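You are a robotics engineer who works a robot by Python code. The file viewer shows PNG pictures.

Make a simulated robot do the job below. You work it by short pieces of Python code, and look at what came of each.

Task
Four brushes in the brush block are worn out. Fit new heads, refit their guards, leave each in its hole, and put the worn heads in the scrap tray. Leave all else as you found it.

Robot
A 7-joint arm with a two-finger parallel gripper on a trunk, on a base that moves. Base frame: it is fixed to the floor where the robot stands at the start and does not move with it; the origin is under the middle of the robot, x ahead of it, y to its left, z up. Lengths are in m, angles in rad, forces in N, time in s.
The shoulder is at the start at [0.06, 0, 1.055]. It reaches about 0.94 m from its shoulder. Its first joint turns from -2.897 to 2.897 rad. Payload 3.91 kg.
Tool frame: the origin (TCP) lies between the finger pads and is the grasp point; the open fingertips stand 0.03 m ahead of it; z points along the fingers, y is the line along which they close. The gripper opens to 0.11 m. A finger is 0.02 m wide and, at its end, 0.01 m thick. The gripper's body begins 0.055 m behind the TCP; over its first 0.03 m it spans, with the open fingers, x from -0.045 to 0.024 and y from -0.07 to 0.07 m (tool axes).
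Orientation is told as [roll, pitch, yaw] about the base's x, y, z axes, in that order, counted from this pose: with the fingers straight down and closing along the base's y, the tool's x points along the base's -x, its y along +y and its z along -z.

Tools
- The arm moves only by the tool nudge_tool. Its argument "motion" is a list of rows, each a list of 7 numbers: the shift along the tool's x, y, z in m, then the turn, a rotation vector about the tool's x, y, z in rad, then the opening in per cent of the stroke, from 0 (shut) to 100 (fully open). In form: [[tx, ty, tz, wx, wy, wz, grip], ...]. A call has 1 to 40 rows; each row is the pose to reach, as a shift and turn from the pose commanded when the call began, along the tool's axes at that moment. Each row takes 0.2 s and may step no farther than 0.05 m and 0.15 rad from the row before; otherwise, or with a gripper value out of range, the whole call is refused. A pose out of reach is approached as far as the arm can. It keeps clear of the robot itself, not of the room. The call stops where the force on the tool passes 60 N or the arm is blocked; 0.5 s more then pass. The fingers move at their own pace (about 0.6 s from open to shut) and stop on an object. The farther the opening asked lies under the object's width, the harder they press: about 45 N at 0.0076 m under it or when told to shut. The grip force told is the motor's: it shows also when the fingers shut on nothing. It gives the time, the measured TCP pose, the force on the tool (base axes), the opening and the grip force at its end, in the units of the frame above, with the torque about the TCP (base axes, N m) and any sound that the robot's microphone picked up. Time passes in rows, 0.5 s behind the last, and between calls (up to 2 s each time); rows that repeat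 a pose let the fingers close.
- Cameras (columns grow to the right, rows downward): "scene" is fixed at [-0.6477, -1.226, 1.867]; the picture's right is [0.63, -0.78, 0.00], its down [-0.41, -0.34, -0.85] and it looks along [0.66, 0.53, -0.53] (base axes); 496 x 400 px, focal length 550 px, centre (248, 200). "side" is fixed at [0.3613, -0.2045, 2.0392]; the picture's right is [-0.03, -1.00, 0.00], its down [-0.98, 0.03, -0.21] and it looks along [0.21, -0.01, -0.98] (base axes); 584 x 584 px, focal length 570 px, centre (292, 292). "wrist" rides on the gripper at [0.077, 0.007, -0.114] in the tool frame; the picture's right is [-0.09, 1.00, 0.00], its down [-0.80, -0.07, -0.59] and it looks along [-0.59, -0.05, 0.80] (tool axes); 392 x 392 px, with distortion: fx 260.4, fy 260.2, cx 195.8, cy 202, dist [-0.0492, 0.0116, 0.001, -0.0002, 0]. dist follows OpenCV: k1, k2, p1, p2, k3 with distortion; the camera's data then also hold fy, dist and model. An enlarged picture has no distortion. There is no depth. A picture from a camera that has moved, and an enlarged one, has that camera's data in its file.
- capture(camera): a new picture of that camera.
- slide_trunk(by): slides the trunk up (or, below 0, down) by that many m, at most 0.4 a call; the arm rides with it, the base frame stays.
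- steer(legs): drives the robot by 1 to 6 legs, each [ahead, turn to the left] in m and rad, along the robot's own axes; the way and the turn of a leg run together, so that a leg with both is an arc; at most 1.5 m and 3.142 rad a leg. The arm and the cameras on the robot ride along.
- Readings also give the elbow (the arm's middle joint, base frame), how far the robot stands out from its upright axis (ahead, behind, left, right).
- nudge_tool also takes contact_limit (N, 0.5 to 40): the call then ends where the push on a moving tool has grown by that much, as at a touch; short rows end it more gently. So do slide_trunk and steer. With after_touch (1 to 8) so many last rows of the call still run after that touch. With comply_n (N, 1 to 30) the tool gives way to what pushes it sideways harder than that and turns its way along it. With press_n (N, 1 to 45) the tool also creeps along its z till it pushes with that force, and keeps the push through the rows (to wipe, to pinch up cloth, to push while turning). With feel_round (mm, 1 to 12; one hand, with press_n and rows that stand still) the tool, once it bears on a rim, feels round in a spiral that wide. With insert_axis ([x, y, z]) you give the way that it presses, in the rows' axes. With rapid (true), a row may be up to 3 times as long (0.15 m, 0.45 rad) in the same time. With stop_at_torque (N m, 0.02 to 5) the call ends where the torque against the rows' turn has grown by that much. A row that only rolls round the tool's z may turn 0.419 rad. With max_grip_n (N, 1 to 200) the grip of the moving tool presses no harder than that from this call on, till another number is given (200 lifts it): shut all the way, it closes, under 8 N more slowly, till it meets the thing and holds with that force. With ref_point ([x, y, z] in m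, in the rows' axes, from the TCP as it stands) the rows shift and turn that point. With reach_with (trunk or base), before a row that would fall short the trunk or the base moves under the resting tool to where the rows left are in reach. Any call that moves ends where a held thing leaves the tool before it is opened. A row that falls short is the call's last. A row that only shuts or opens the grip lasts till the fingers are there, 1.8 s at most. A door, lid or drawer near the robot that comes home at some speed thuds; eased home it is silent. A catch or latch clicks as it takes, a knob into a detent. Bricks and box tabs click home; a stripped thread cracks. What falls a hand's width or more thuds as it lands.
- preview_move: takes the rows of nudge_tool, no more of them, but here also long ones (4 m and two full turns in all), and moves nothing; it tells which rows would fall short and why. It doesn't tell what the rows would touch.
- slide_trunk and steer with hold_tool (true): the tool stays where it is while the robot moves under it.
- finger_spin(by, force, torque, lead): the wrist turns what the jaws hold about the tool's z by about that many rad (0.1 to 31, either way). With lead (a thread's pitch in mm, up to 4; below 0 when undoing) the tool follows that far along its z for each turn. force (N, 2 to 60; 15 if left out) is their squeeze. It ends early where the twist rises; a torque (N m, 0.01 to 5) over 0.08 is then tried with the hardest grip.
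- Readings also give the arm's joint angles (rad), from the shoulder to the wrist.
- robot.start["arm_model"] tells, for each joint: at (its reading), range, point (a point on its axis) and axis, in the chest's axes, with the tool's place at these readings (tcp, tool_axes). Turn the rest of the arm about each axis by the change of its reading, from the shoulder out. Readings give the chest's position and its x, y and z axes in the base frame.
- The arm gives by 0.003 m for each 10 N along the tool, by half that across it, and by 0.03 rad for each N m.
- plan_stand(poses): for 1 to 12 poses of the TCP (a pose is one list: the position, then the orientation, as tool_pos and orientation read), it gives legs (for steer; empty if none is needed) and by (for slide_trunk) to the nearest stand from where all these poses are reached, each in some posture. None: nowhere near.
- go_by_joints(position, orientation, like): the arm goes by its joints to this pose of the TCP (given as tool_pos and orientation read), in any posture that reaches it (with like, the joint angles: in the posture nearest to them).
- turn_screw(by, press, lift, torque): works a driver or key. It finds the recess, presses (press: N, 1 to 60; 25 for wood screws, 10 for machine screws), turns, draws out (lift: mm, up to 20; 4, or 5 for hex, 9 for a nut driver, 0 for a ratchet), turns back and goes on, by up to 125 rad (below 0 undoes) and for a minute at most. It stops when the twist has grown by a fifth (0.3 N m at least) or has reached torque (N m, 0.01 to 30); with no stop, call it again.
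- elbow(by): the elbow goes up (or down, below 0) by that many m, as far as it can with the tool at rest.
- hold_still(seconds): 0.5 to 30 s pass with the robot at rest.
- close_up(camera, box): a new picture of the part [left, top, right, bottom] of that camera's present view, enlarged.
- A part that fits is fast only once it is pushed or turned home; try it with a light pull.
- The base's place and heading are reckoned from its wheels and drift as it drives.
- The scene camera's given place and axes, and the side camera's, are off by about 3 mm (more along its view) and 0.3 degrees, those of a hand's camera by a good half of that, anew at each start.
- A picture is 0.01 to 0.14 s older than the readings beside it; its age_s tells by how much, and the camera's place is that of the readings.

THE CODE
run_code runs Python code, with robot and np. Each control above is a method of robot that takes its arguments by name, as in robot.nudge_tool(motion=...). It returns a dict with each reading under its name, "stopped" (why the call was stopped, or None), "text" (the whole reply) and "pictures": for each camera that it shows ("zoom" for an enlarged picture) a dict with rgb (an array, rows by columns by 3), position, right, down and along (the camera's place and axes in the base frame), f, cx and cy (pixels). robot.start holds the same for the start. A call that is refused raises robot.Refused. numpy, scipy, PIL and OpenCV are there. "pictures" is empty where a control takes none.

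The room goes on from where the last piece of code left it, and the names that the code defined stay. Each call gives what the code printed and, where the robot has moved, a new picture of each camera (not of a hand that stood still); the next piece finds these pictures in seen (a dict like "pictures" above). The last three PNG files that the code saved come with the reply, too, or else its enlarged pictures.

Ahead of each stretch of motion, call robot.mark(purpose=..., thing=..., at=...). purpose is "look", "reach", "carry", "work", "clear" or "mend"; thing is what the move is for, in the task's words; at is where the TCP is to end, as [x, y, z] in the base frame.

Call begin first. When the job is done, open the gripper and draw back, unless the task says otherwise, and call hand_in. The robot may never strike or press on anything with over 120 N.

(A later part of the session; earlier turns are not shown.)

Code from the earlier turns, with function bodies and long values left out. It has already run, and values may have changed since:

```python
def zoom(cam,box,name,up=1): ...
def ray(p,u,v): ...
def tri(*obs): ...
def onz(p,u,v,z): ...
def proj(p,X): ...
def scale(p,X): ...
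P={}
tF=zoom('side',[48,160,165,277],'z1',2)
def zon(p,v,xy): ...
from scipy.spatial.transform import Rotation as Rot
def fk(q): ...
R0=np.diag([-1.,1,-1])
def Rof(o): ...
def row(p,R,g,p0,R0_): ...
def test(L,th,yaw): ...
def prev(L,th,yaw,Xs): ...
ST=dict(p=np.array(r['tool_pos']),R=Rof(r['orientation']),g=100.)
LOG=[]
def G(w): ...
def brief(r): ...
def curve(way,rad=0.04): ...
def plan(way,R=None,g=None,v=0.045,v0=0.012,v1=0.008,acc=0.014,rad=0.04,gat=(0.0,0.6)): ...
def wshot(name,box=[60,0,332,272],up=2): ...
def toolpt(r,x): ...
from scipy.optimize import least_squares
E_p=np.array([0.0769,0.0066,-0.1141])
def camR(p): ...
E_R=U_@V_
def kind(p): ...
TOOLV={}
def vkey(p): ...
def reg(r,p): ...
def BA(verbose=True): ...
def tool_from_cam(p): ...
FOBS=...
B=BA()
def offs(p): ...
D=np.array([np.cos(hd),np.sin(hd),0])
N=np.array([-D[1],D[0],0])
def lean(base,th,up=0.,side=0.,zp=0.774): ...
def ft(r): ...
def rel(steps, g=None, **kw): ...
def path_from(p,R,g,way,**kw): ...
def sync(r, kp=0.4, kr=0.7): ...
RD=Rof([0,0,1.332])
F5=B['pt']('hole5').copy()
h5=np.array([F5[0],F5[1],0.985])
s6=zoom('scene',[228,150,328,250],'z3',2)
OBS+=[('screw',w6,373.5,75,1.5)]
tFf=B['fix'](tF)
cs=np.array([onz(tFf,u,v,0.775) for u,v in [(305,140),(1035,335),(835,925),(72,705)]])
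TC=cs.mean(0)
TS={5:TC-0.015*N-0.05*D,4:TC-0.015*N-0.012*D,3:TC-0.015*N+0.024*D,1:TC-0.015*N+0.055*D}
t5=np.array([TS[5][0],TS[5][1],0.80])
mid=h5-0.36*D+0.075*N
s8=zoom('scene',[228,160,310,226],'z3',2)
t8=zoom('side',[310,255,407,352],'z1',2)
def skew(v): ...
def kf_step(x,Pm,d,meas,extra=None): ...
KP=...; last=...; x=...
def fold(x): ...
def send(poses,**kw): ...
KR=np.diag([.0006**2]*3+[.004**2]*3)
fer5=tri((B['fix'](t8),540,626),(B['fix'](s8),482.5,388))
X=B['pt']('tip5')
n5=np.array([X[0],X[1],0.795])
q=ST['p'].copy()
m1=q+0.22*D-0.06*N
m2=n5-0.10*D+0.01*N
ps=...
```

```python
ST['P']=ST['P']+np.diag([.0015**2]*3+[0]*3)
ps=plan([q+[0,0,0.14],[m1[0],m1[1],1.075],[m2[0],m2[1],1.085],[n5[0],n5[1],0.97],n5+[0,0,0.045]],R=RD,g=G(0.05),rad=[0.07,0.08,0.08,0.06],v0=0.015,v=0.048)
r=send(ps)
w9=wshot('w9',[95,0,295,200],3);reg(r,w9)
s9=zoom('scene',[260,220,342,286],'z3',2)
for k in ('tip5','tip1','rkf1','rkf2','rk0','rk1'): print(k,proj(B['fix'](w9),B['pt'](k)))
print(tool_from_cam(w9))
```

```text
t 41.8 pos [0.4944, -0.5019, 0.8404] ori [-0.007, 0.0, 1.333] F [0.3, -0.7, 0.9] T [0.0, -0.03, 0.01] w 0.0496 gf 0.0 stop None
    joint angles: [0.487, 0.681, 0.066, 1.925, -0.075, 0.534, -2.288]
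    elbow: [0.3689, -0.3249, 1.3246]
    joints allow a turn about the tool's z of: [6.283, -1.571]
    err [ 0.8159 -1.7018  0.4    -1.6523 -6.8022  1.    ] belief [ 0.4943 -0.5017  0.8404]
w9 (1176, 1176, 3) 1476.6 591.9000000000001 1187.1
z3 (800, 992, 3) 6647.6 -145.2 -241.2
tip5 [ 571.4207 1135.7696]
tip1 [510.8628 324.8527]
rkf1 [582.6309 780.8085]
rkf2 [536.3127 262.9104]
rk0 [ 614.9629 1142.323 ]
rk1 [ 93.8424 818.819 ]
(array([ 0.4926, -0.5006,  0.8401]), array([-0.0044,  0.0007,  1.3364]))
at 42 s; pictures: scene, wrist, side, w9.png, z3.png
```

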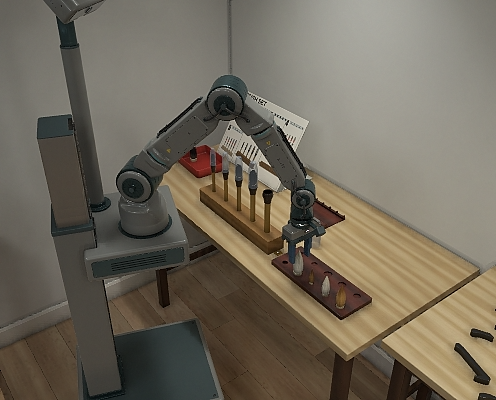

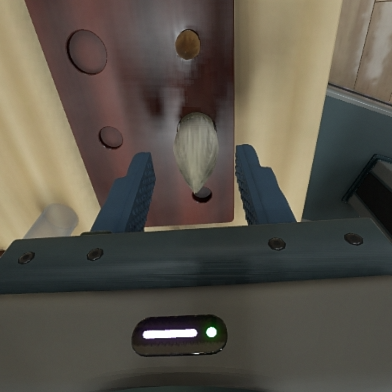

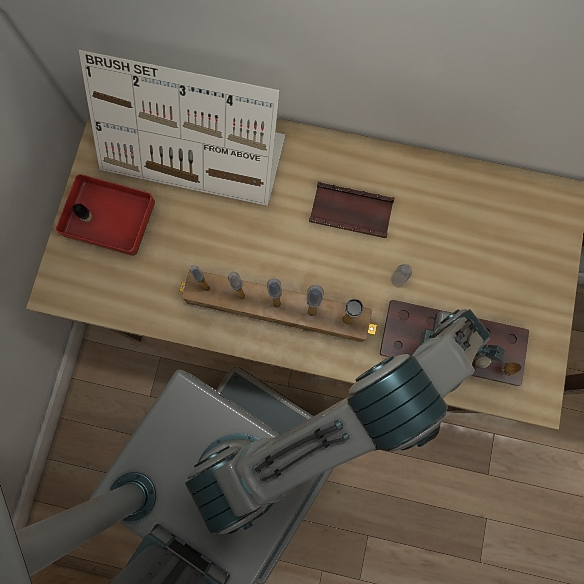

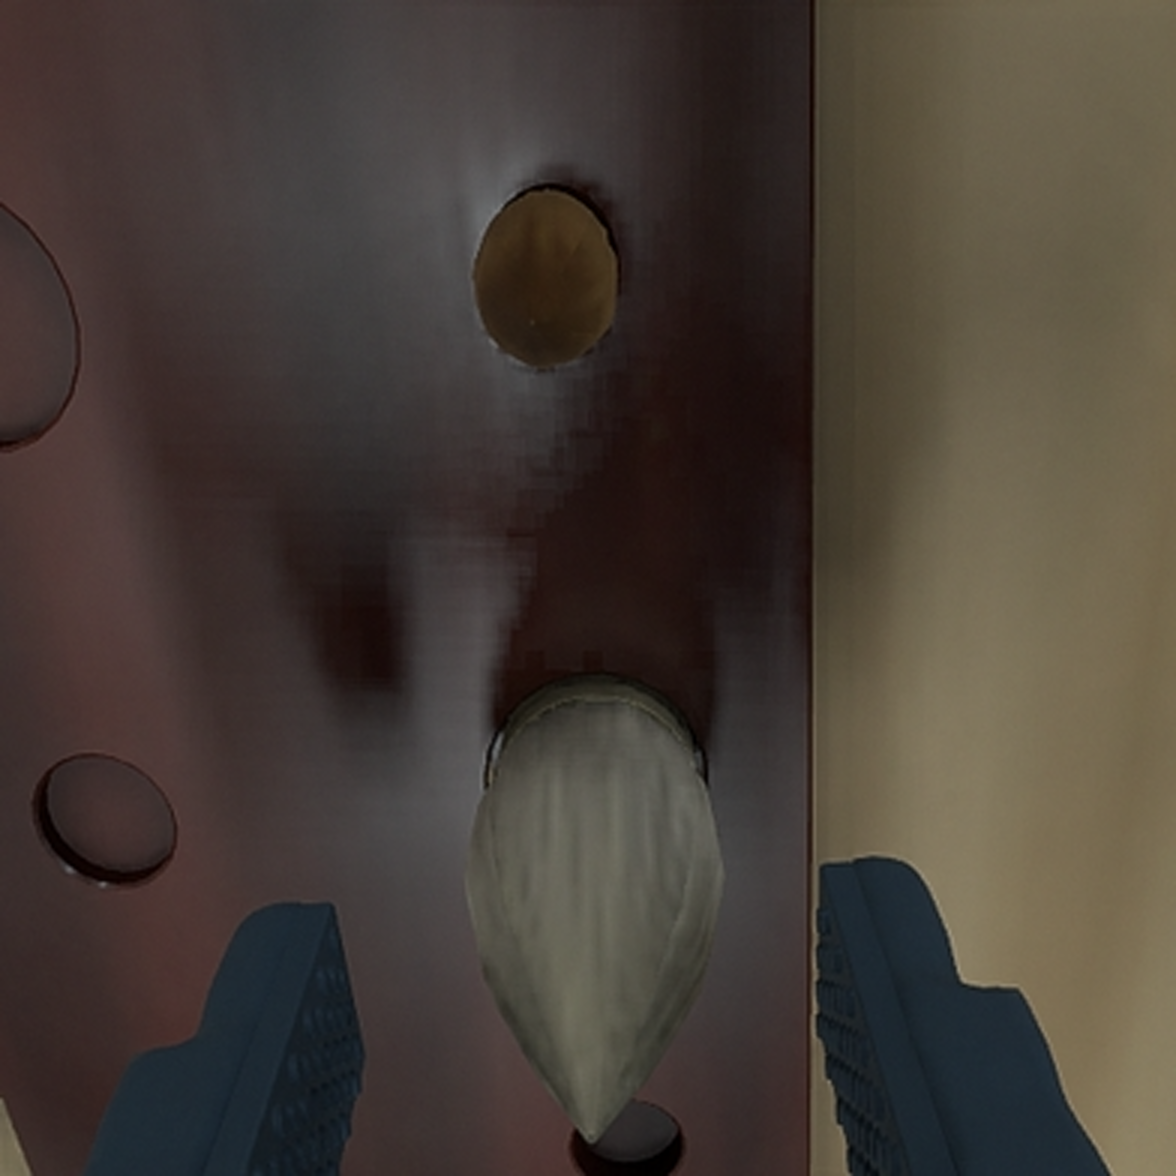

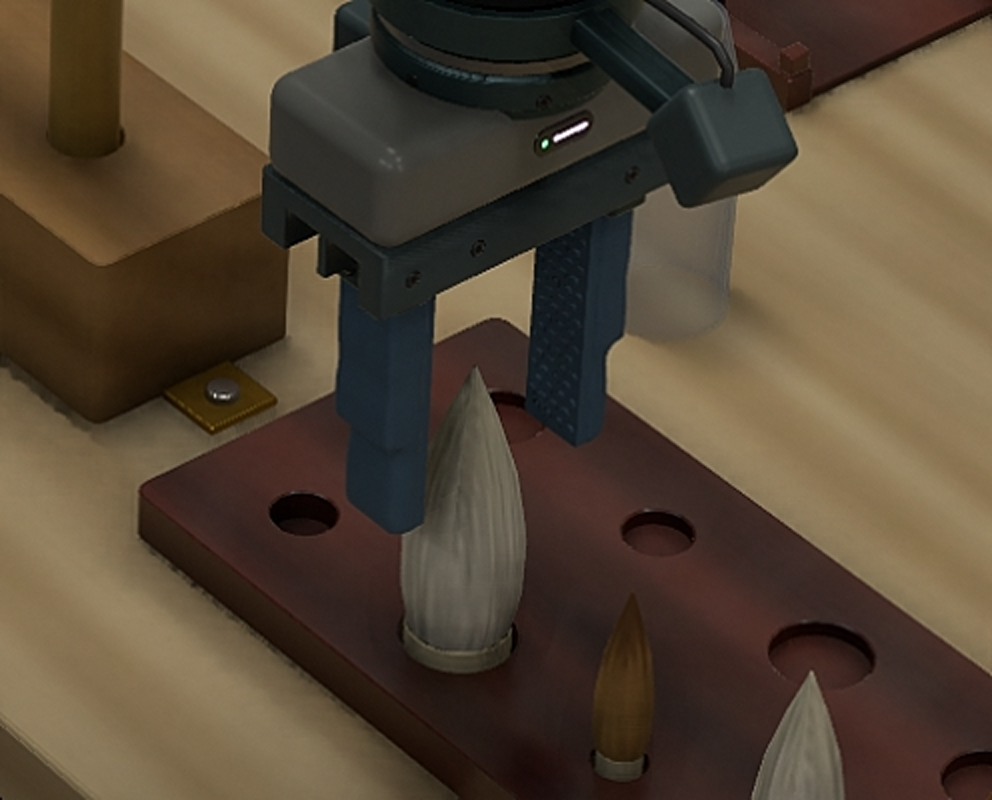

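```python
import inspect
def e0(v):
    for k,p,rr in TOOLV.values():
        if k==v:
            R=camR(p)@E_R.T;t=p['position']-R@E_p
            return list(0.55*(np.array(rr['tool_pos'])-t))+list(0.5*Rot.from_matrix(Rof(rr['orientation'])@R.T).as_rotvec())
    return [0]*6
def BA(verbose=True):
    vs=sorted({vkey(o[1]) for o in OBS if kind(o[1])=='wrist'}|{TOOLV[id(o[1])][0] for o in FOBS})
    free=sorted({o[0] for o in OBS if not (o[0][:4] in('hole',) or o[0][:3] in('top',) or o[0].startswith('rk'))})
    idx={};x0=[];sg=[]
    def add(n,v,s):
        idx[n]=slice(len(x0),len(x0)+len(v));x0.extend(v);sg.extend(s)
    add('odo',[0,0,0],[.005,.005,.01])
    for c in('side','scene'): add(c,[0]*6,[.003,.003,.005]+[.005]*3)
    add('wrist',[0]*6,[.0018,.0018,.0025]+[.003]*3)
    for v in vs: add(v,e0(v),[.0006]*3+[.0015]*3)
    add('fing',[.01,.001,.03],[.0005,.001,.0005])
    add('blk',[.5993,-.1759,.802,-1.817,.0797],[1]*5)
    add('topz',[.981,.998,1.013,1.028,1.043],[1]*5)
    for i in range(1,6): add('lean%d'%i,[0,0],[.0003]*2)
    add('rack',[.5056,-.4458,.7605,-1.817,.062,.07],[1]*6)
    for n in free: add(n,list(P[n]),[1]*3)
    x0=np.array(x0,float);sg=np.array(sg)
    def point(x,n):
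        if n in idx: return x[idx[n]]
        if n.startswith('rk'):
            a=x[idx['rack']];d=np.array([np.cos(a[3]),np.sin(a[3]),0]);nn=np.array([-d[1],d[0],0])
            i,j={'rk0':(0,0),'rkb0':(0,1),'rk1':(1,1),'rk2':(2,1),'rk3':(3,1),'rk4':(4,1),'rkf1':(1,0),'rkf2':(2,0),'rkf3':(3,0),'rkf4':(4,0)}[n]
            return a[:3]+d*a[4]*i+nn*a[5]*j
        a=x[idx['blk']];i=int(n[-1]);X=a[:3]+np.array([np.cos(a[3]),np.sin(a[3]),0])*a[4]*(i-3)
        if n.startswith('hole'): return X
        z=x[idx['topz']][i-1];l=x[idx['lean%d'%i]]*(z-.8)/.2
        return np.array([X[0]+l[0],X[1]+l[1],z])
    def tool(x,p):
        R=camR(p)@E_R.T;t=p['position']-R@E_p;e=x[idx[vkey(p)]] if vkey(p) in idx else np.array(e0(vkey(p)),float)
        return t+e[:3],Rot.from_rotvec(e[3:]).as_matrix()@R
    def cam(x,p):
        k=kind(p);e=x[idx[k]]
        if k=='wrist':
            t,R=tool(x,p);return t+R@(E_p+E_R@e[:3]),R@E_R@Rot.from_rotvec(e[3:]).as_matrix()
        R=camR(p);t=p['position']+R@e[:3];R=R@Rot.from_rotvec(e[3:]).as_matrix()
        o=x[idx['odo']];Rz=Rot.from_euler('z',o[2]).as_matrix();c=np.array([.19,-.06,0])
        return Rz@(t-c)+c+[o[0],o[1],0],Rz@R
    def pr(c,p,X):
        d=c[1].T@(X-c[0]);return np.array([p['cx']+p['f']*d[0]/d[2],p['cy']+p['f']*d[1]/d[2]])
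    keys={id(o[1]):vkey(o[1]) for o in OBS};keys.update({id(o[0]):vkey(o[0]) for o in FOBS})
    def res(x):
        out=[];cc={};tt={}
        def C(p):
            k=keys[id(p)]
            if k not in cc: cc[k]=cam(x,p)
            return cc[k]
        for n,p,u,v,s in OBS: out+=list((pr(C(p),p,point(x,n))-[u,v])/s)
        f=x[idx['fing']]
        for p,rr,sx,sy,u,v,s in FOBS:
            if id(rr) not in tt: tt[id(rr)]=tool(x,TOOLV[id(rr)][1])
            t,R=tt[id(rr)];X=t+R@np.array([sx*f[0],sy*(rr['gripper_width']/2+f[1]),f[2]])
            out+=list((pr(C(p),p,X)-[u,v])/s)
        return np.r_[out,(x-x0)/sg]
    s=least_squares(res,x0,x_scale=np.minimum(sg,.003),max_nfev=8);x=s.x
    cov=np.linalg.inv(s.jac.T@s.jac);sd=np.sqrt(np.diag(cov))
    if verbose:
        print('cost',s.cost,'n',len(OBS)*2+len(FOBS)*2)
        for n in idx:
            if not isinstance(n,tuple) and not n.startswith('lean'): print(n,x[idx[n]],sd[idx[n]])
    rr=s.fun
    for i,o in enumerate(OBS):
        if np.abs(rr[2*i:2*i+2]).max()>1.8: print('res',o[0],kind(o[1]),rr[2*i:2*i+2]*o[4])
    for i,o in enumerate(FOBS):
        j=i+len(OBS)
        if np.abs(rr[2*j:2*j+2]).max()>1.8: print('fres',i,rr[2*j:2*j+2]*o[6])
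    def fix(p):
        t,R=cam(x,p);q=dict(p);q.update(position=t,right=R[:,0],down=R[:,1],along=R[:,2]);return q
    ew=x[idx['wrist']]
    def intool(p):
        R=E_R@Rot.from_rotvec(ew[3:]).as_matrix();q=dict(p);q.update(position=E_p+E_R@ew[:3],right=R[:,0],down=R[:,1],along=R[:,2]);return q
    return dict(pt=lambda n:point(x,n),fix=fix,tool=lambda p:tool(x,p),x=x,idx=idx,intool=intool)
OBS+=[('tip5',w9,591,1140,3),('tip1',w9,533,322,2),('rk1',w9,105,820,2),('rk0',w9,627,1143,3)]
FOBS+=[(w9,r,1,-1,331,904,3),(w9,r,-1,-1,365,1056,3),(w9,r,1,1,821,866,3),(s9,r,-1,-1,525,411,2),(s9,r,1,-1,577,447,2),(s9,r,1,1,422,526,3)]
B=BA()
t,R=B['tool'](w9);print('tool',t,Rot.from_matrix(R@R0).as_euler('xyz'),'belief',ST['p'])
print('tip5 in tool',R.T@(B['pt']('tip5')-t),'base',R.T@(B['pt']('rkf1')-t))
```

```text
cost 20.096631973153638 n 154
odo [0.0002 0.0012 0.0097] [0.0027 0.0024 0.0032]
side [ 0.0003  0.0002 -0.0005 -0.0034 -0.0034 -0.0009] [0.0024 0.0024 0.0025 0.0011 0.0011 0.0024]
scene [-0.0004  0.0006  0.0032 -0.0027 -0.0002 -0.0028] [0.0027 0.0024 0.0034 0.0014 0.0019 0.0016]
wrist [ 0.0011  0.0002 -0.0001 -0.0006  0.0018 -0.0025] [0.0003 0.0004 0.0008 0.0016 0.0017 0.0016]
fing [0.0097 0.0011 0.03  ] [0.0001 0.0002 0.0005]
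blk [ 0.5993 -0.1679  0.7946 -1.8102  0.08  ] [0.0008 0.0008 0.001  0.0026 0.0002]
topz [0.9733 0.9895 1.0055 1.0211 1.0369] [0.0011 0.001  0.0009 0.0009 0.0008]
rack [ 0.5076 -0.4401  0.7548 -1.808   0.062   0.0701] [0.0005 0.0005 0.0009 0.0025 0.0001 0.0003]
screw [ 0.5469 -0.3836  0.745 ] [0.0005 0.0005 0.001 ]
tip1 [ 0.4785 -0.5606  0.8098] [0.0005 0.0005 0.0009]
tip3 [ 0.4636 -0.6207  0.8268] [0.0007 0.0006 0.0009]
tip4 [ 0.4491 -0.6809  0.8348] [0.0008 0.0007 0.001 ]
tip5 [ 0.4931 -0.5003  0.8423] [0.0005 0.0005 0.0009]
fres 3 [ 0.3964 -8.202 ]
tool [ 0.4939 -0.5012  0.8398] [-0.0055  0.0001  1.3349] belief [ 0.4943 -0.5017  0.8404]
tip5 in tool [-0.0007  0.001  -0.0024] base [-0.0006  0.0016  0.0851]
at 42 s; pictures: none, as the robot has not moved
```

```python
def adopt(t,sig=0.0004):
    ST['p']=np.array(t).copy();ST['P'][:3,:]=0;ST['P'][:,:3]=0;ST['P'][:3,:3]=np.eye(3)*sig**2
adopt(t)
X=(B['pt']('tip5')+B['pt']('rkf1'))/2;n5=np.array([X[0],X[1],0.796])
ps=plan([n5],R=RD,g=G(0.042),v=0.02,gat=(0,1))
r=send(ps+[(n5,RD,0.)],max_grip_n=30)
w10=wshot('w10',[125,100,265,240],2);reg(r,w10)
s10=zoom('scene',[260,220,342,286],'z3',2)
```

```text
t 43.9 pos [0.4934, -0.5004, 0.797] ori [-0.007, 0.0, 1.335] F [-0.2, 0.1, 0.0] T [-0.01, -0.01, 0.0] w 0.0281 gf 26.7 stop None
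    joint angles: [0.483, 0.775, 0.061, 1.92, -0.093, 0.447, -2.276]
    elbow: [0.3856, -0.3486, 1.2989]
    joints allow a turn about the tool's z of: [6.283, -1.571]
    err [ 0.3403 -0.0995  1.     -1.6455 -6.8038  3.    ] belief [ 0.4932 -0.5003  0.7963]
w10 (784, 784, 3) 1441.4 396.2 572.0
z3 (800, 992, 3) 6647.6 -145.2 -241.2
at 44 s; pictures: scene, wrist, side, w10.png, z3.png
```

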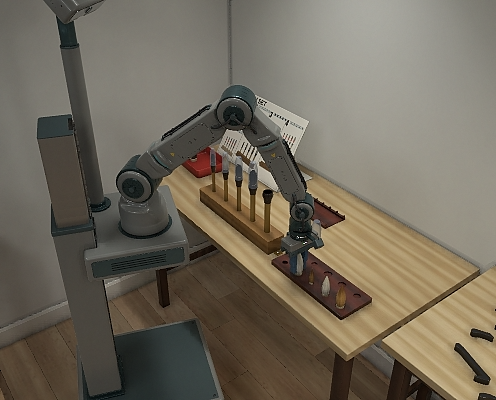

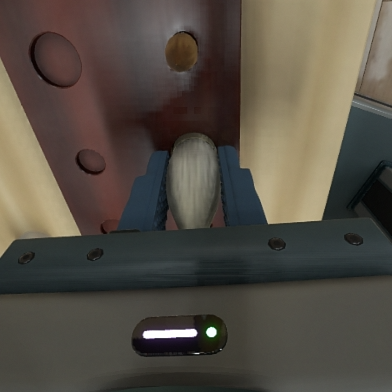

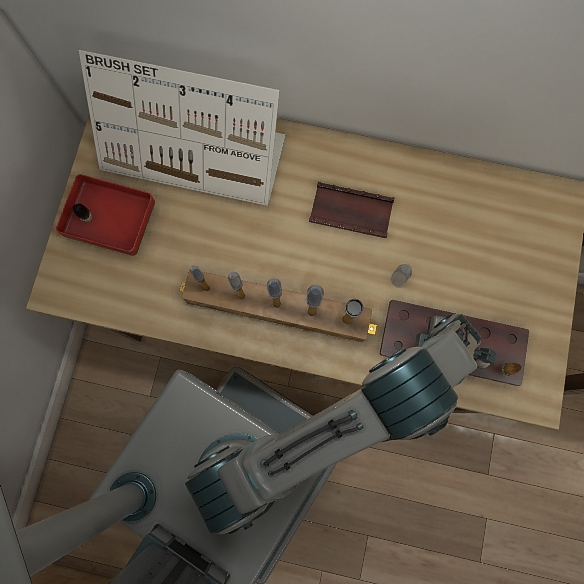

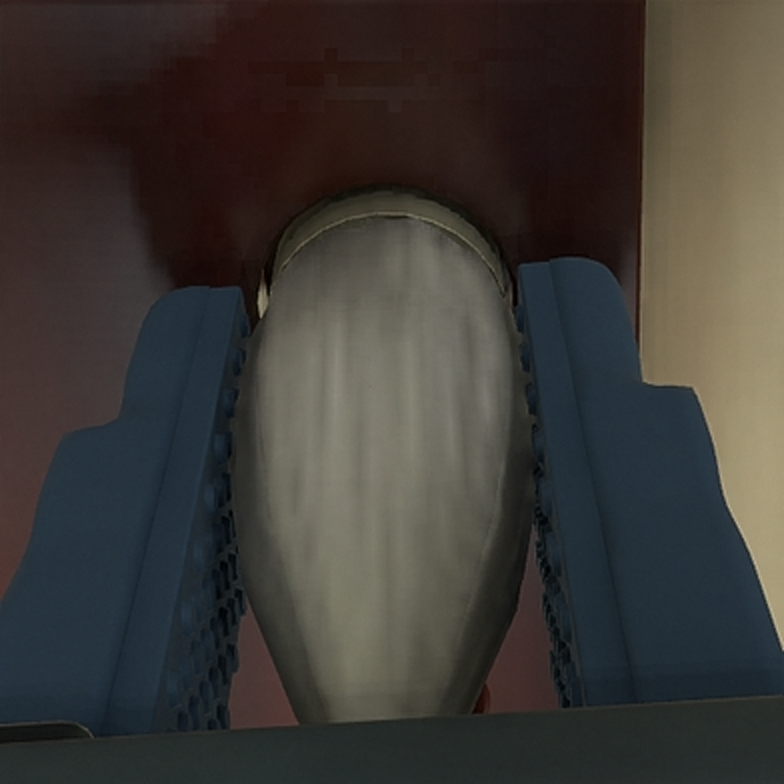

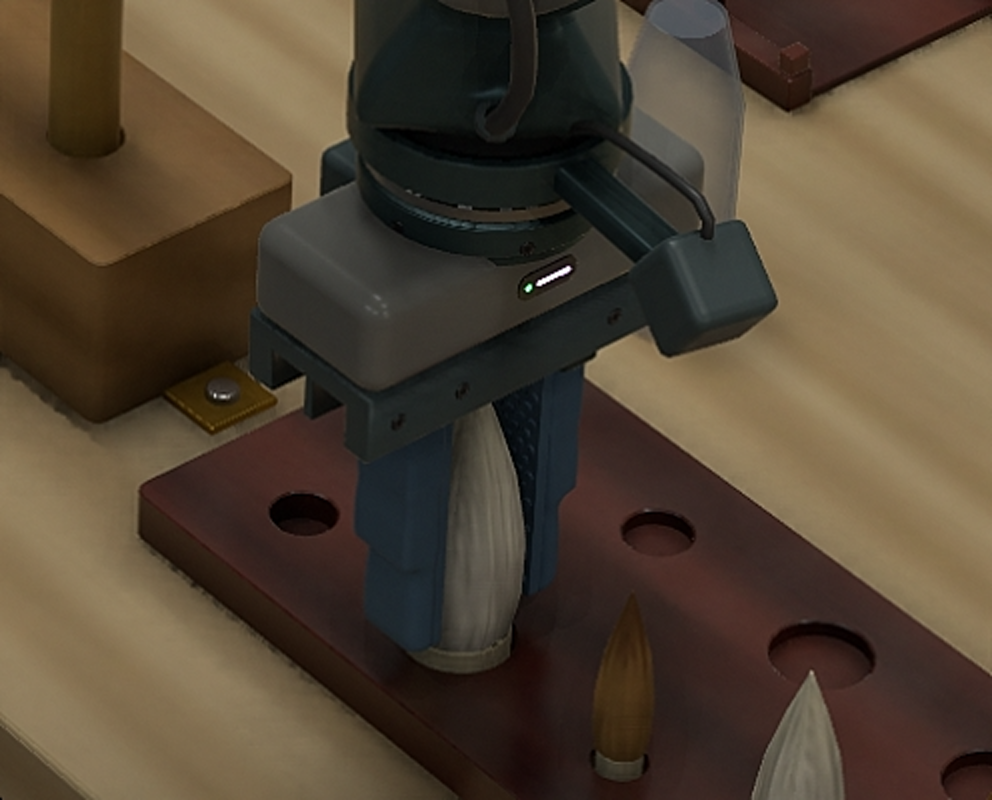

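```python
fer5=tri((B['fix'](t8),540,626),(B['fix'](s8),482.5,388))[0];print(fer5)
hv=np.array([fer5[0],fer5[1],1.004])
robot.mark(purpose="carry",thing="new head for brush 5",at=[fer5[0],fer5[1],0.985])
q=ST['p'].copy()
ps=plan([[q[0],q[1],0.90],list((hv+0.09*D)[:2])+[1.04],[hv[0],hv[1],1.04],hv],R=RD,rad=[0.06,0.05,0.025],v0=0.008,v1=0.005)
r=send(ps)
w11=wshot('w11',[150,95,240,185],3);reg(r,w11)
s11=zoom('scene',[228,160,310,226],'z3',3)
```

```text
[ 0.5608 -0.3235  0.9487]
t 46.6 pos [0.561, -0.3226, 1.0039] ori [-0.005, 0.0, 1.335] F [1.0, -0.7, -0.4] T [-0.01, -0.01, 0.02] w 0.0281 gf 26.9 stop None
    joint angles: [0.257, 0.199, 0.237, 2.126, -0.061, 0.819, -1.902]
    elbow: [0.3229, -0.1669, 1.4186]
    joints allow a turn about the tool's z of: [6.109, -1.222]
    err [ 0.1881  0.8992 -0.1    -1.1754 -4.8599  3.    ] belief [ 0.5608 -0.3232  1.004 ]
w11 (1176, 1176, 3) 3354.6000000000004 597.9000000000001 1394.4
z3 (1200, 1488, 3) 9971.400000000001 363.0 726.9000000000001
at 47 s; pictures: scene, wrist, side, w11.png, z3.png
```

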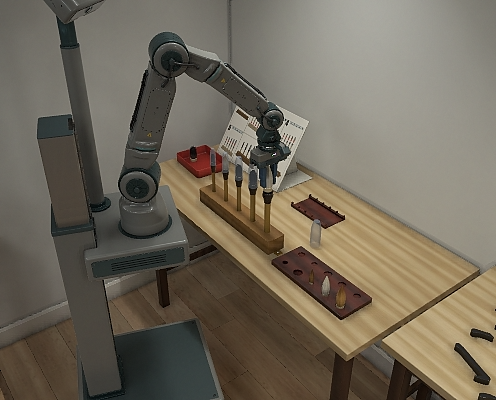

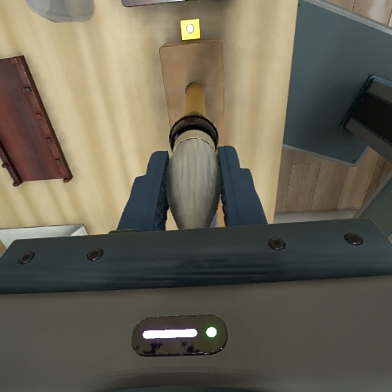

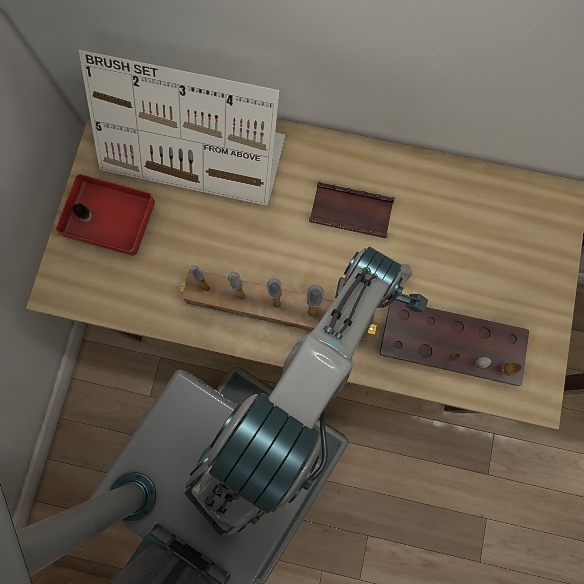

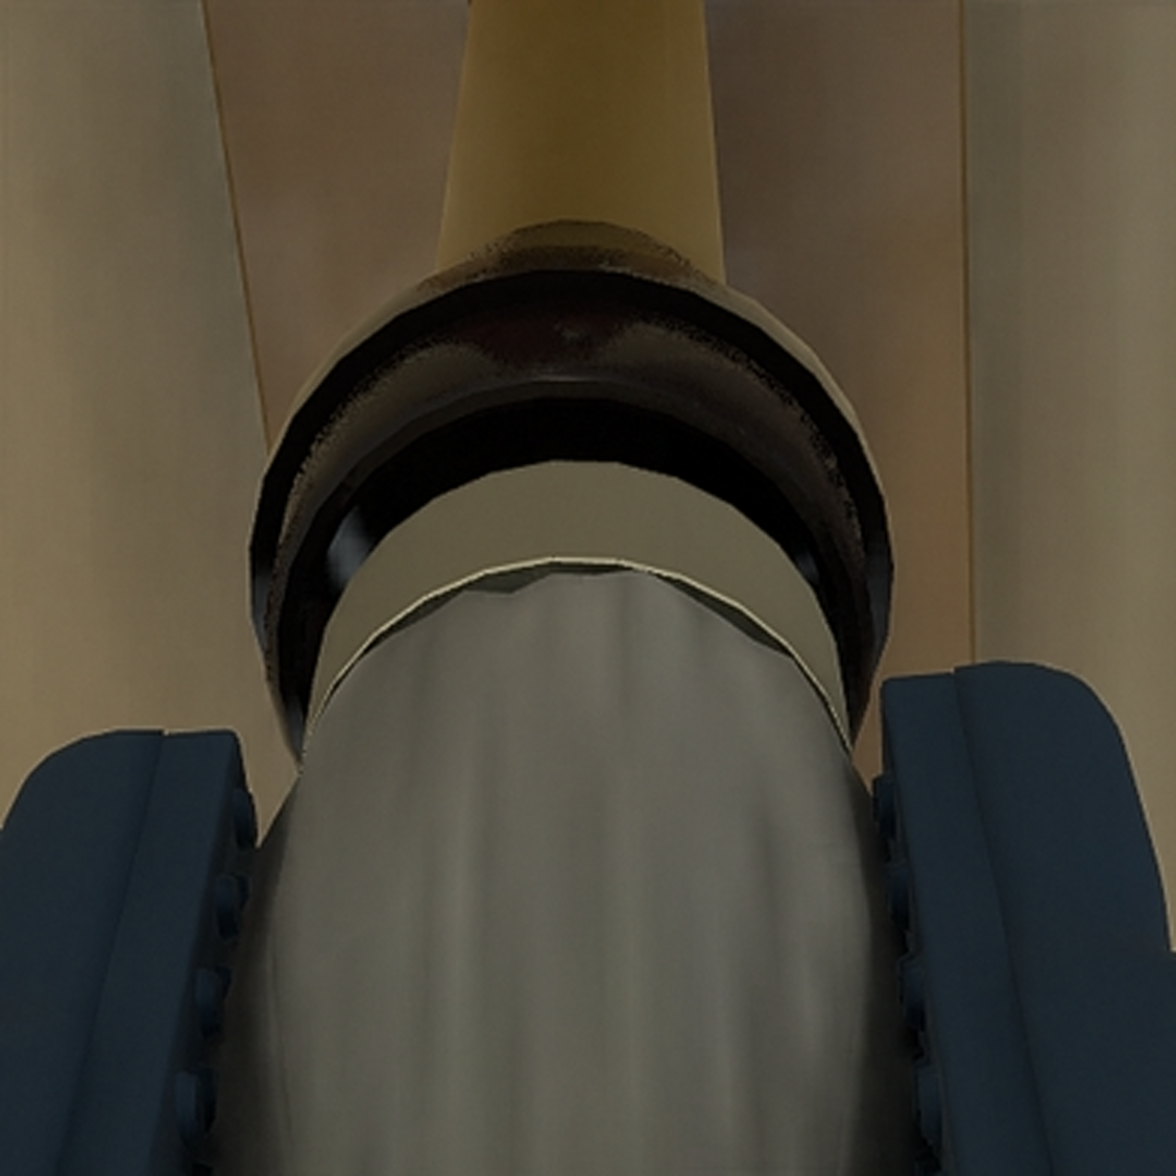

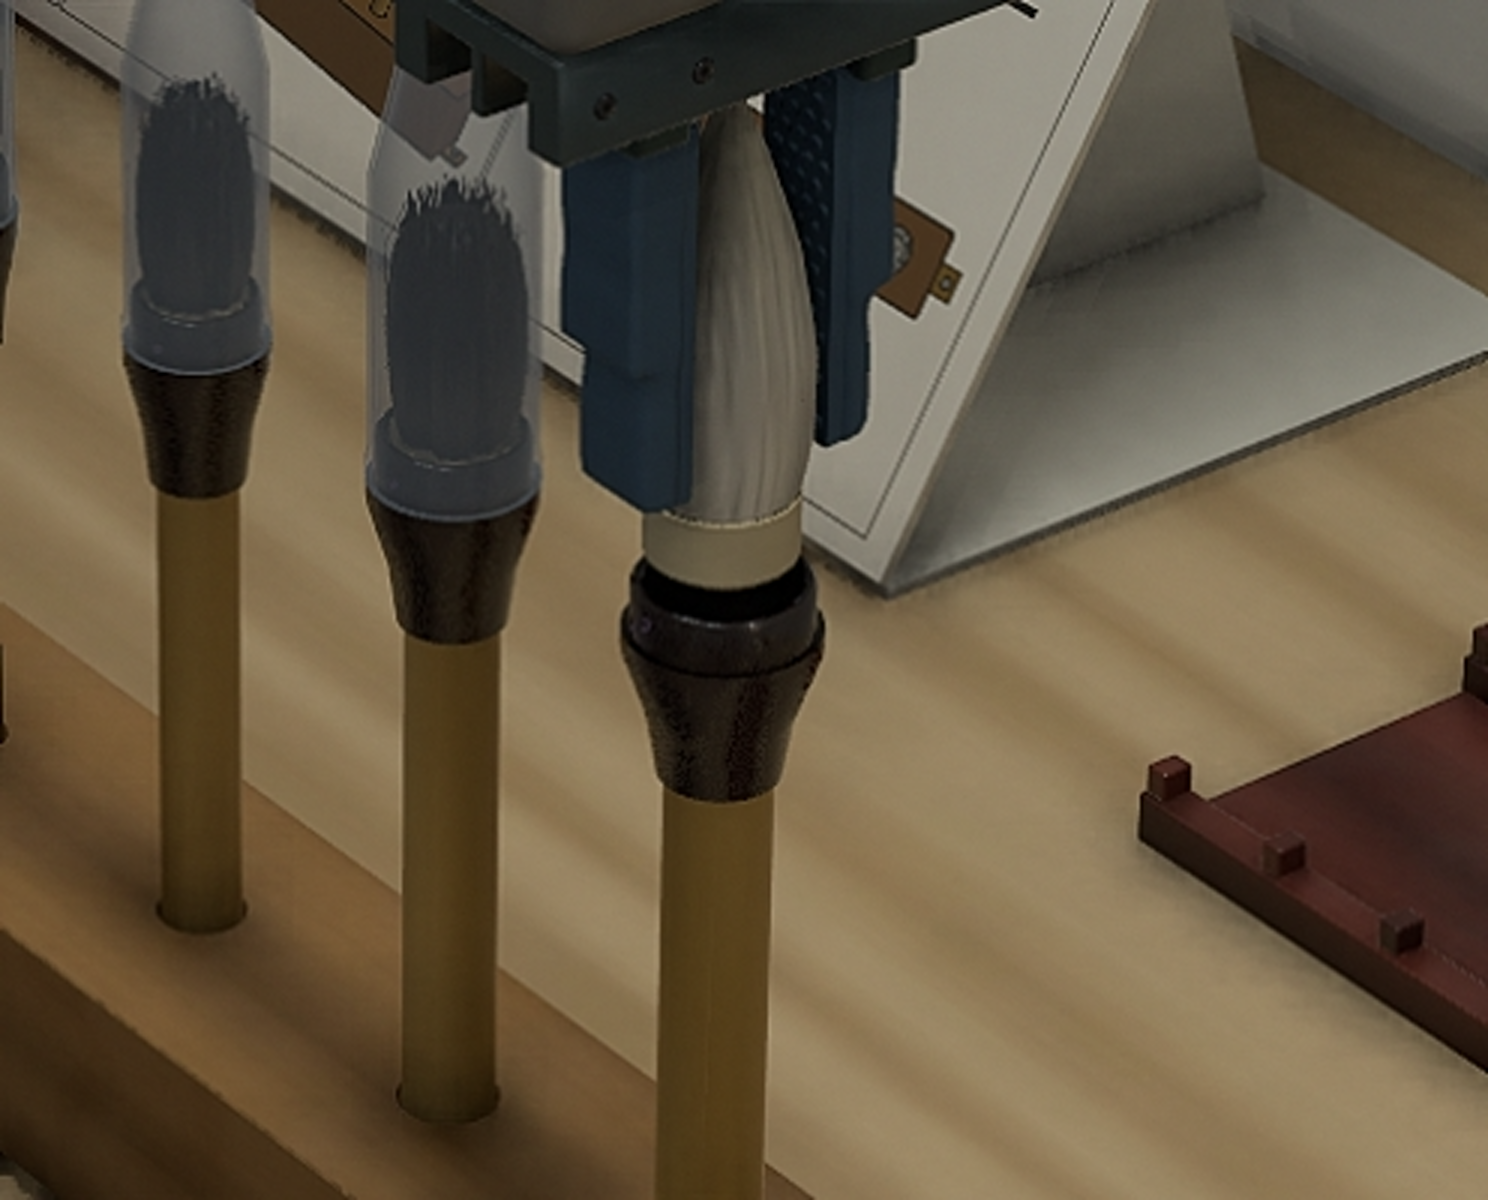

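```python
q=ST['p']+0.00045*N+0.0002*D
robot.mark(purpose="work",thing="new head for brush 5",at=[q[0],q[1],0.984])
r=send([(np.array([q[0],q[1],z]),RD,0.) for z in (1.000,0.995,0.990,0.987,0.985,0.983,0.981,0.979)],contact_limit=14)
w12=wshot('w12',[150,95,240,185],2)
s12=zoom('scene',[228,160,310,226],'z3',2)
```

```text
t 48.9 pos [0.5613, -0.3224, 0.9875] ori [-0.007, 0.0, 1.335] F [0.5, -0.2, 1.1] T [-0.04, -0.01, -0.03] w 0.0281 gf 26.7 stop stopped in row 8: the force on the tool changed by as much as was asked; the commanded pose now lies on the row's line, as far along as the tool got
    joint angles: [0.251, 0.232, 0.234, 2.145, -0.075, 0.766, -1.89]
    elbow: [0.3333, -0.1776, 1.4202]
    joints allow a turn about the tool's z of: [6.109, -1.222]
    heard: snap
    stopped in row 8: the force on the tool changed by as much as was asked; the commanded pose now lies on the row's line, as far along as the tool got
    err [ 0.0802  1.1402  0.     -1.6455 -6.8038  3.    ] belief [ 0.5612 -0.3233  0.9875]
w12 (784, 784, 3) 2236.4 398.6 929.6
z3 (800, 992, 3) 6647.6 242.0 484.6
at 49 s; pictures: scene, wrist, side, w12.png, z3.png
```

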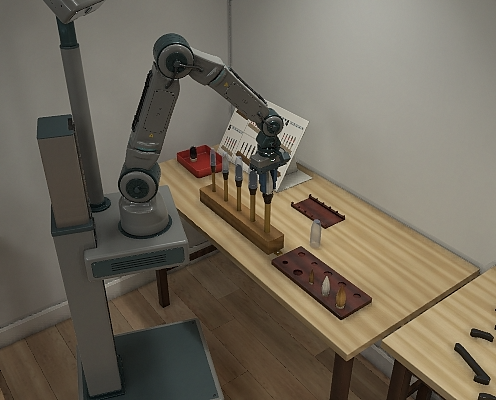

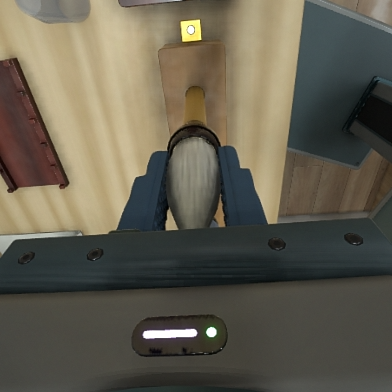

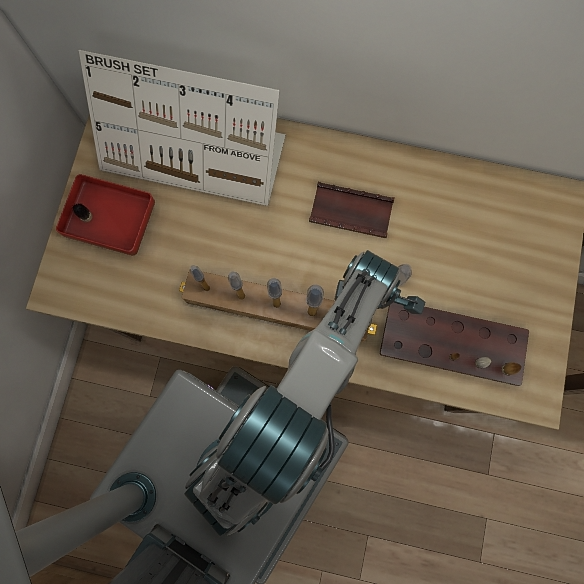

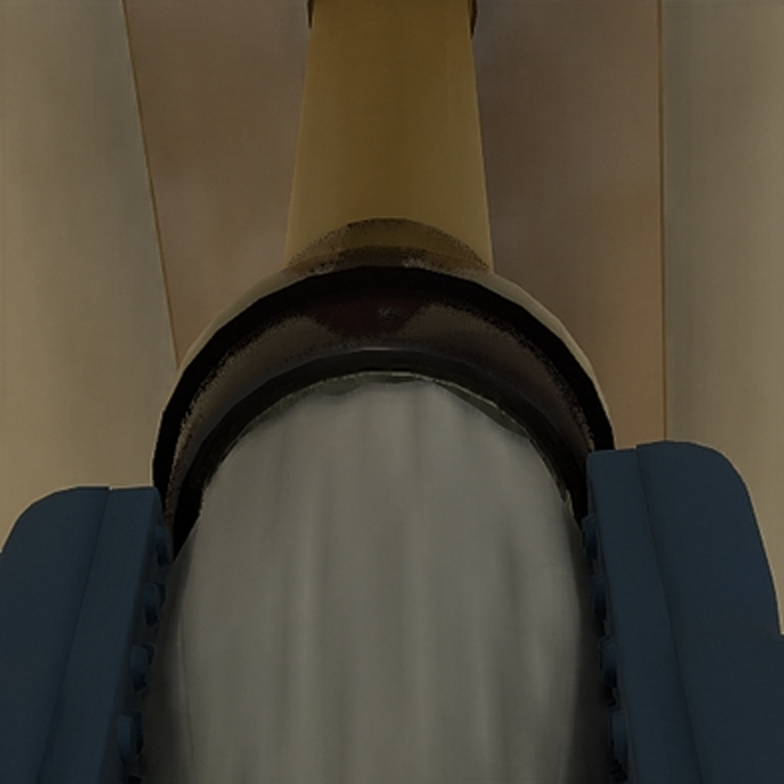

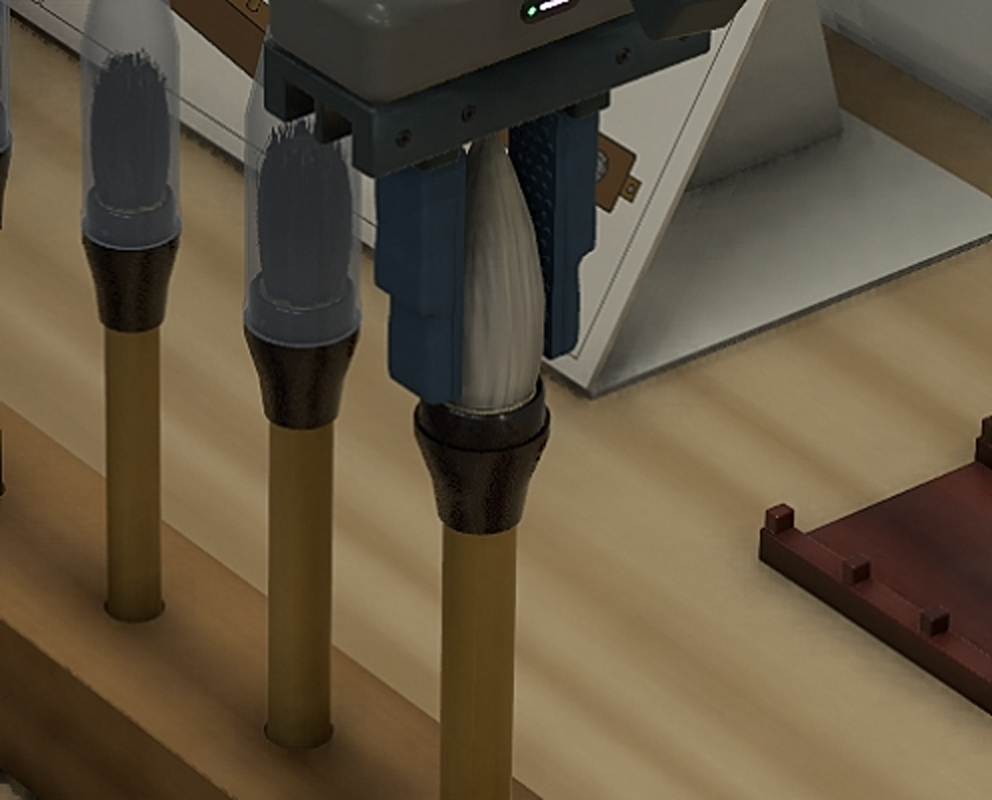

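```python
gp=tri((B['fix'](t8),1065,288),(B['fix'](s6),791,759));print('guard base',gp)
q=ST['p'].copy()
robot.mark(purpose="clear",thing="new head of brush 5",at=list(q+[0,0,0.09]))
r=send([(q,ST['R'],G(0.052))])
pk=np.array([0.6657,-0.4488,0.7955])
robot.mark(purpose="reach",thing="guard of brush 5",at=list(pk))
ps=plan([[q[0],q[1],1.095],[pk[0],pk[1],1.03],pk],R=RD,g=G(0.054),rad=[0.035,0.08],v0=0.015)
r=send(ps)
w13=wshot('w13',[125,100,265,240],2);reg(r,w13)
s13=zoom('scene',[275,195,357,261],'z3',2)
```

```text
guard base (array([ 0.6638, -0.4512,  0.7402]), [0.0003, 0.0003])
t 49.5 pos [0.5613, -0.3223, 0.9874] ori [-0.007, 0.0, 1.335] F [-0.2, -0.2, -0.4] T [0.0, -0.03, 0.0] w 0.0525 gf 0.0 stop None
    mean force: [-0.04, 0.04, 0.39]
    joint angles: [0.251, 0.234, 0.234, 2.145, -0.075, 0.766, -1.89]
    elbow: [0.3333, -0.1776, 1.4202]
    joints allow a turn about the tool's z of: [6.109, -1.222]
    err [ 0.0925  0.9683 -0.0992 -1.4846 -6.5696  2.9004] belief [ 0.5612 -0.3231  0.9875]
t 53.0 pos [0.6649, -0.4489, 0.7934] ori [-0.002, -0.002, 1.336] F [-0.1, 0.2, -0.6] T [-0.04, 0.0, 0.03] w 0.0534 gf 0.1 stop None
    joint angles: [0.225, 0.906, 0.155, 1.625, -0.208, 0.627, -1.88]
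    elbow: [0.4661, -0.3222, 1.2594]
    joints allow a turn about the tool's z of: [5.76, -1.745]
    err [-0.8    -0.1    -2.1     1.475  -2.4134  3.998 ] belief [ 0.6655 -0.4488  0.7948]
w13 (784, 784, 3) 1441.4 396.2 572.0
z3 (800, 992, 3) 6647.6 -326.6 61.2
at 53 s; pictures: scene, wrist, side, w13.png, z3.png
```

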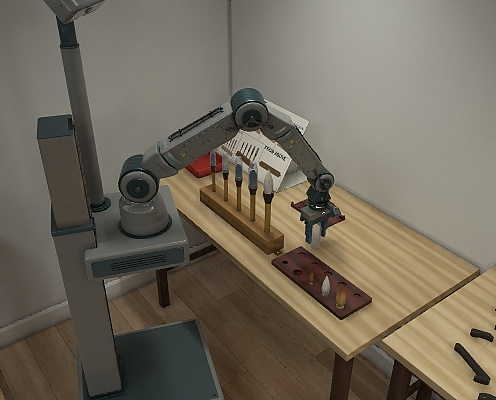

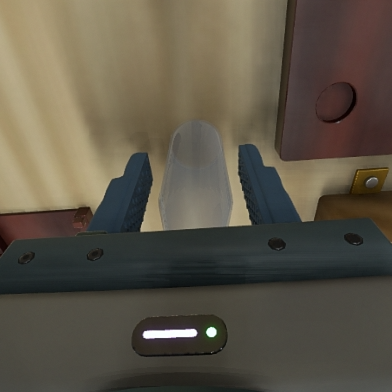

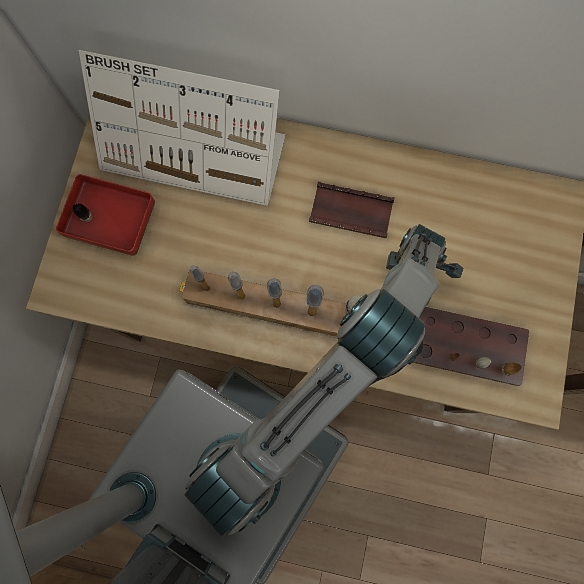

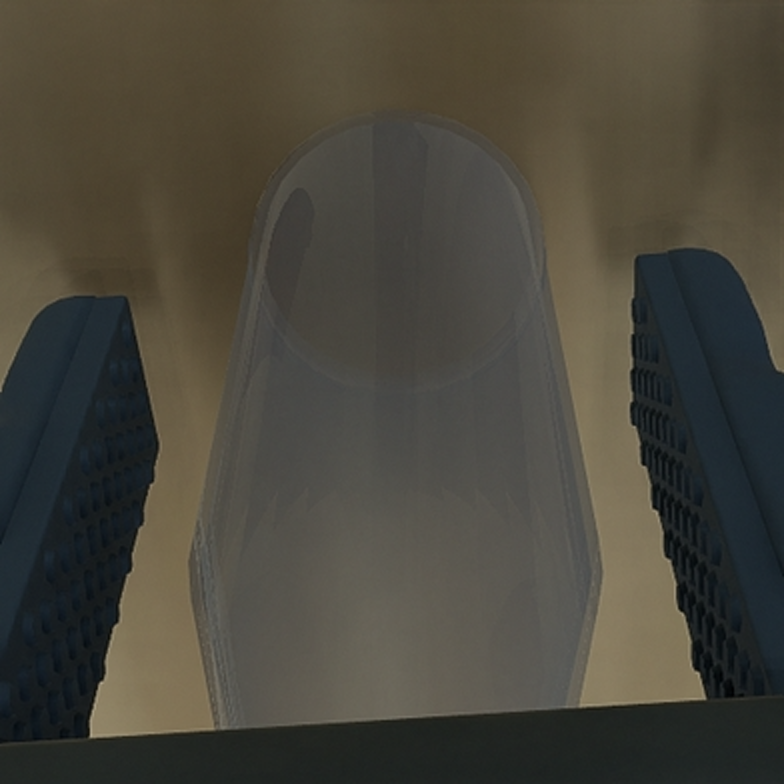

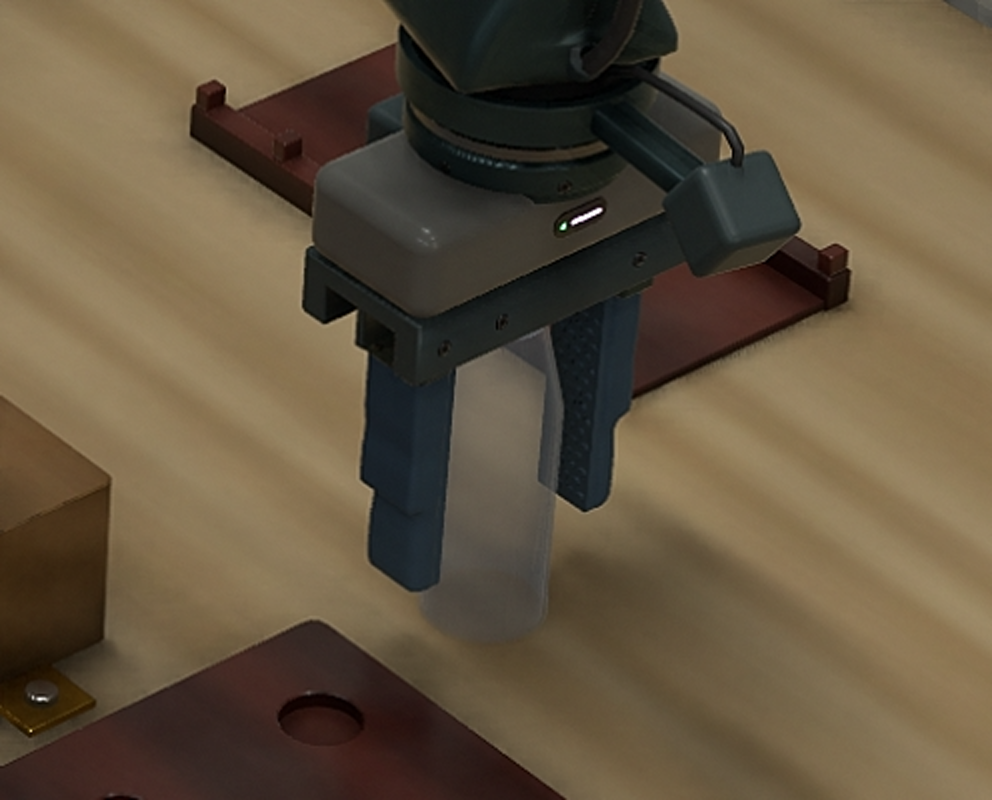

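```python
q=ST['p']-0.0013*N
r=send([(q,RD,G(0.045)),(q,RD,0.)],max_grip_n=25)
w14=wshot('w14',[125,100,265,240],2)
b5=np.array([0.5612,-0.3231,0.993])
robot.mark(purpose="carry",thing="guard of brush 5",at=list(b5))
ps=plan([[q[0],q[1],1.03],[b5[0]+0.04,b5[1]-0.05,1.12],[b5[0],b5[1],1.12],[b5[0],b5[1],1.06]],R=RD,rad=[0.07,0.04,0.02],v0=0.012,v1=0.006)
r=send(ps)
w15=wshot('w15',[140,70,250,180],3)
s15=zoom('scene',[228,150,310,216],'z3',3)
```

```text
t 54.1 pos [0.6642, -0.4484, 0.7938] ori [-0.002, 0.0, 1.336] F [-0.2, 0.3, 0.9] T [-0.01, 0.01, 0.03] w 0.0363 gf 22.2 stop None
    joint angles: [0.225, 0.904, 0.155, 1.63, -0.208, 0.623, -1.878]
    elbow: [0.4661, -0.3212, 1.261]
    joints allow a turn about the tool's z of: [5.76, -1.745]
    err [-0.0639  0.0889 -0.9536 -0.4692 -1.9442  4.    ] belief [ 0.6643 -0.4485  0.7945]
w14 (784, 784, 3) 1441.4 396.2 572.0
t 57.3 pos [0.5604, -0.3233, 1.0593] ori [-0.002, 0.0, 1.336] F [0.6, -0.4, 0.7] T [0.0, -0.01, 0.03] w 0.0363 gf 21.8 stop None
    joint angles: [0.283, 0.124, 0.26, 2.046, -0.037, 0.974, -1.923]
    elbow: [0.3023, -0.1471, 1.4287]
    joints allow a turn about the tool's z of: [4.887, -1.047]
    err [-0.8    -0.2    -0.7    -0.4692 -1.9442  4.    ] belief [ 0.561  -0.3231  1.0598]
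w15 (1176, 1176, 3) 2729.3999999999996 595.8 1406.6999999999998
z3 (1200, 1488, 3) 9971.400000000001 363.0 908.4000000000001
at 57 s; pictures: scene, wrist, side, w14.png, w15.png, z3.png
```

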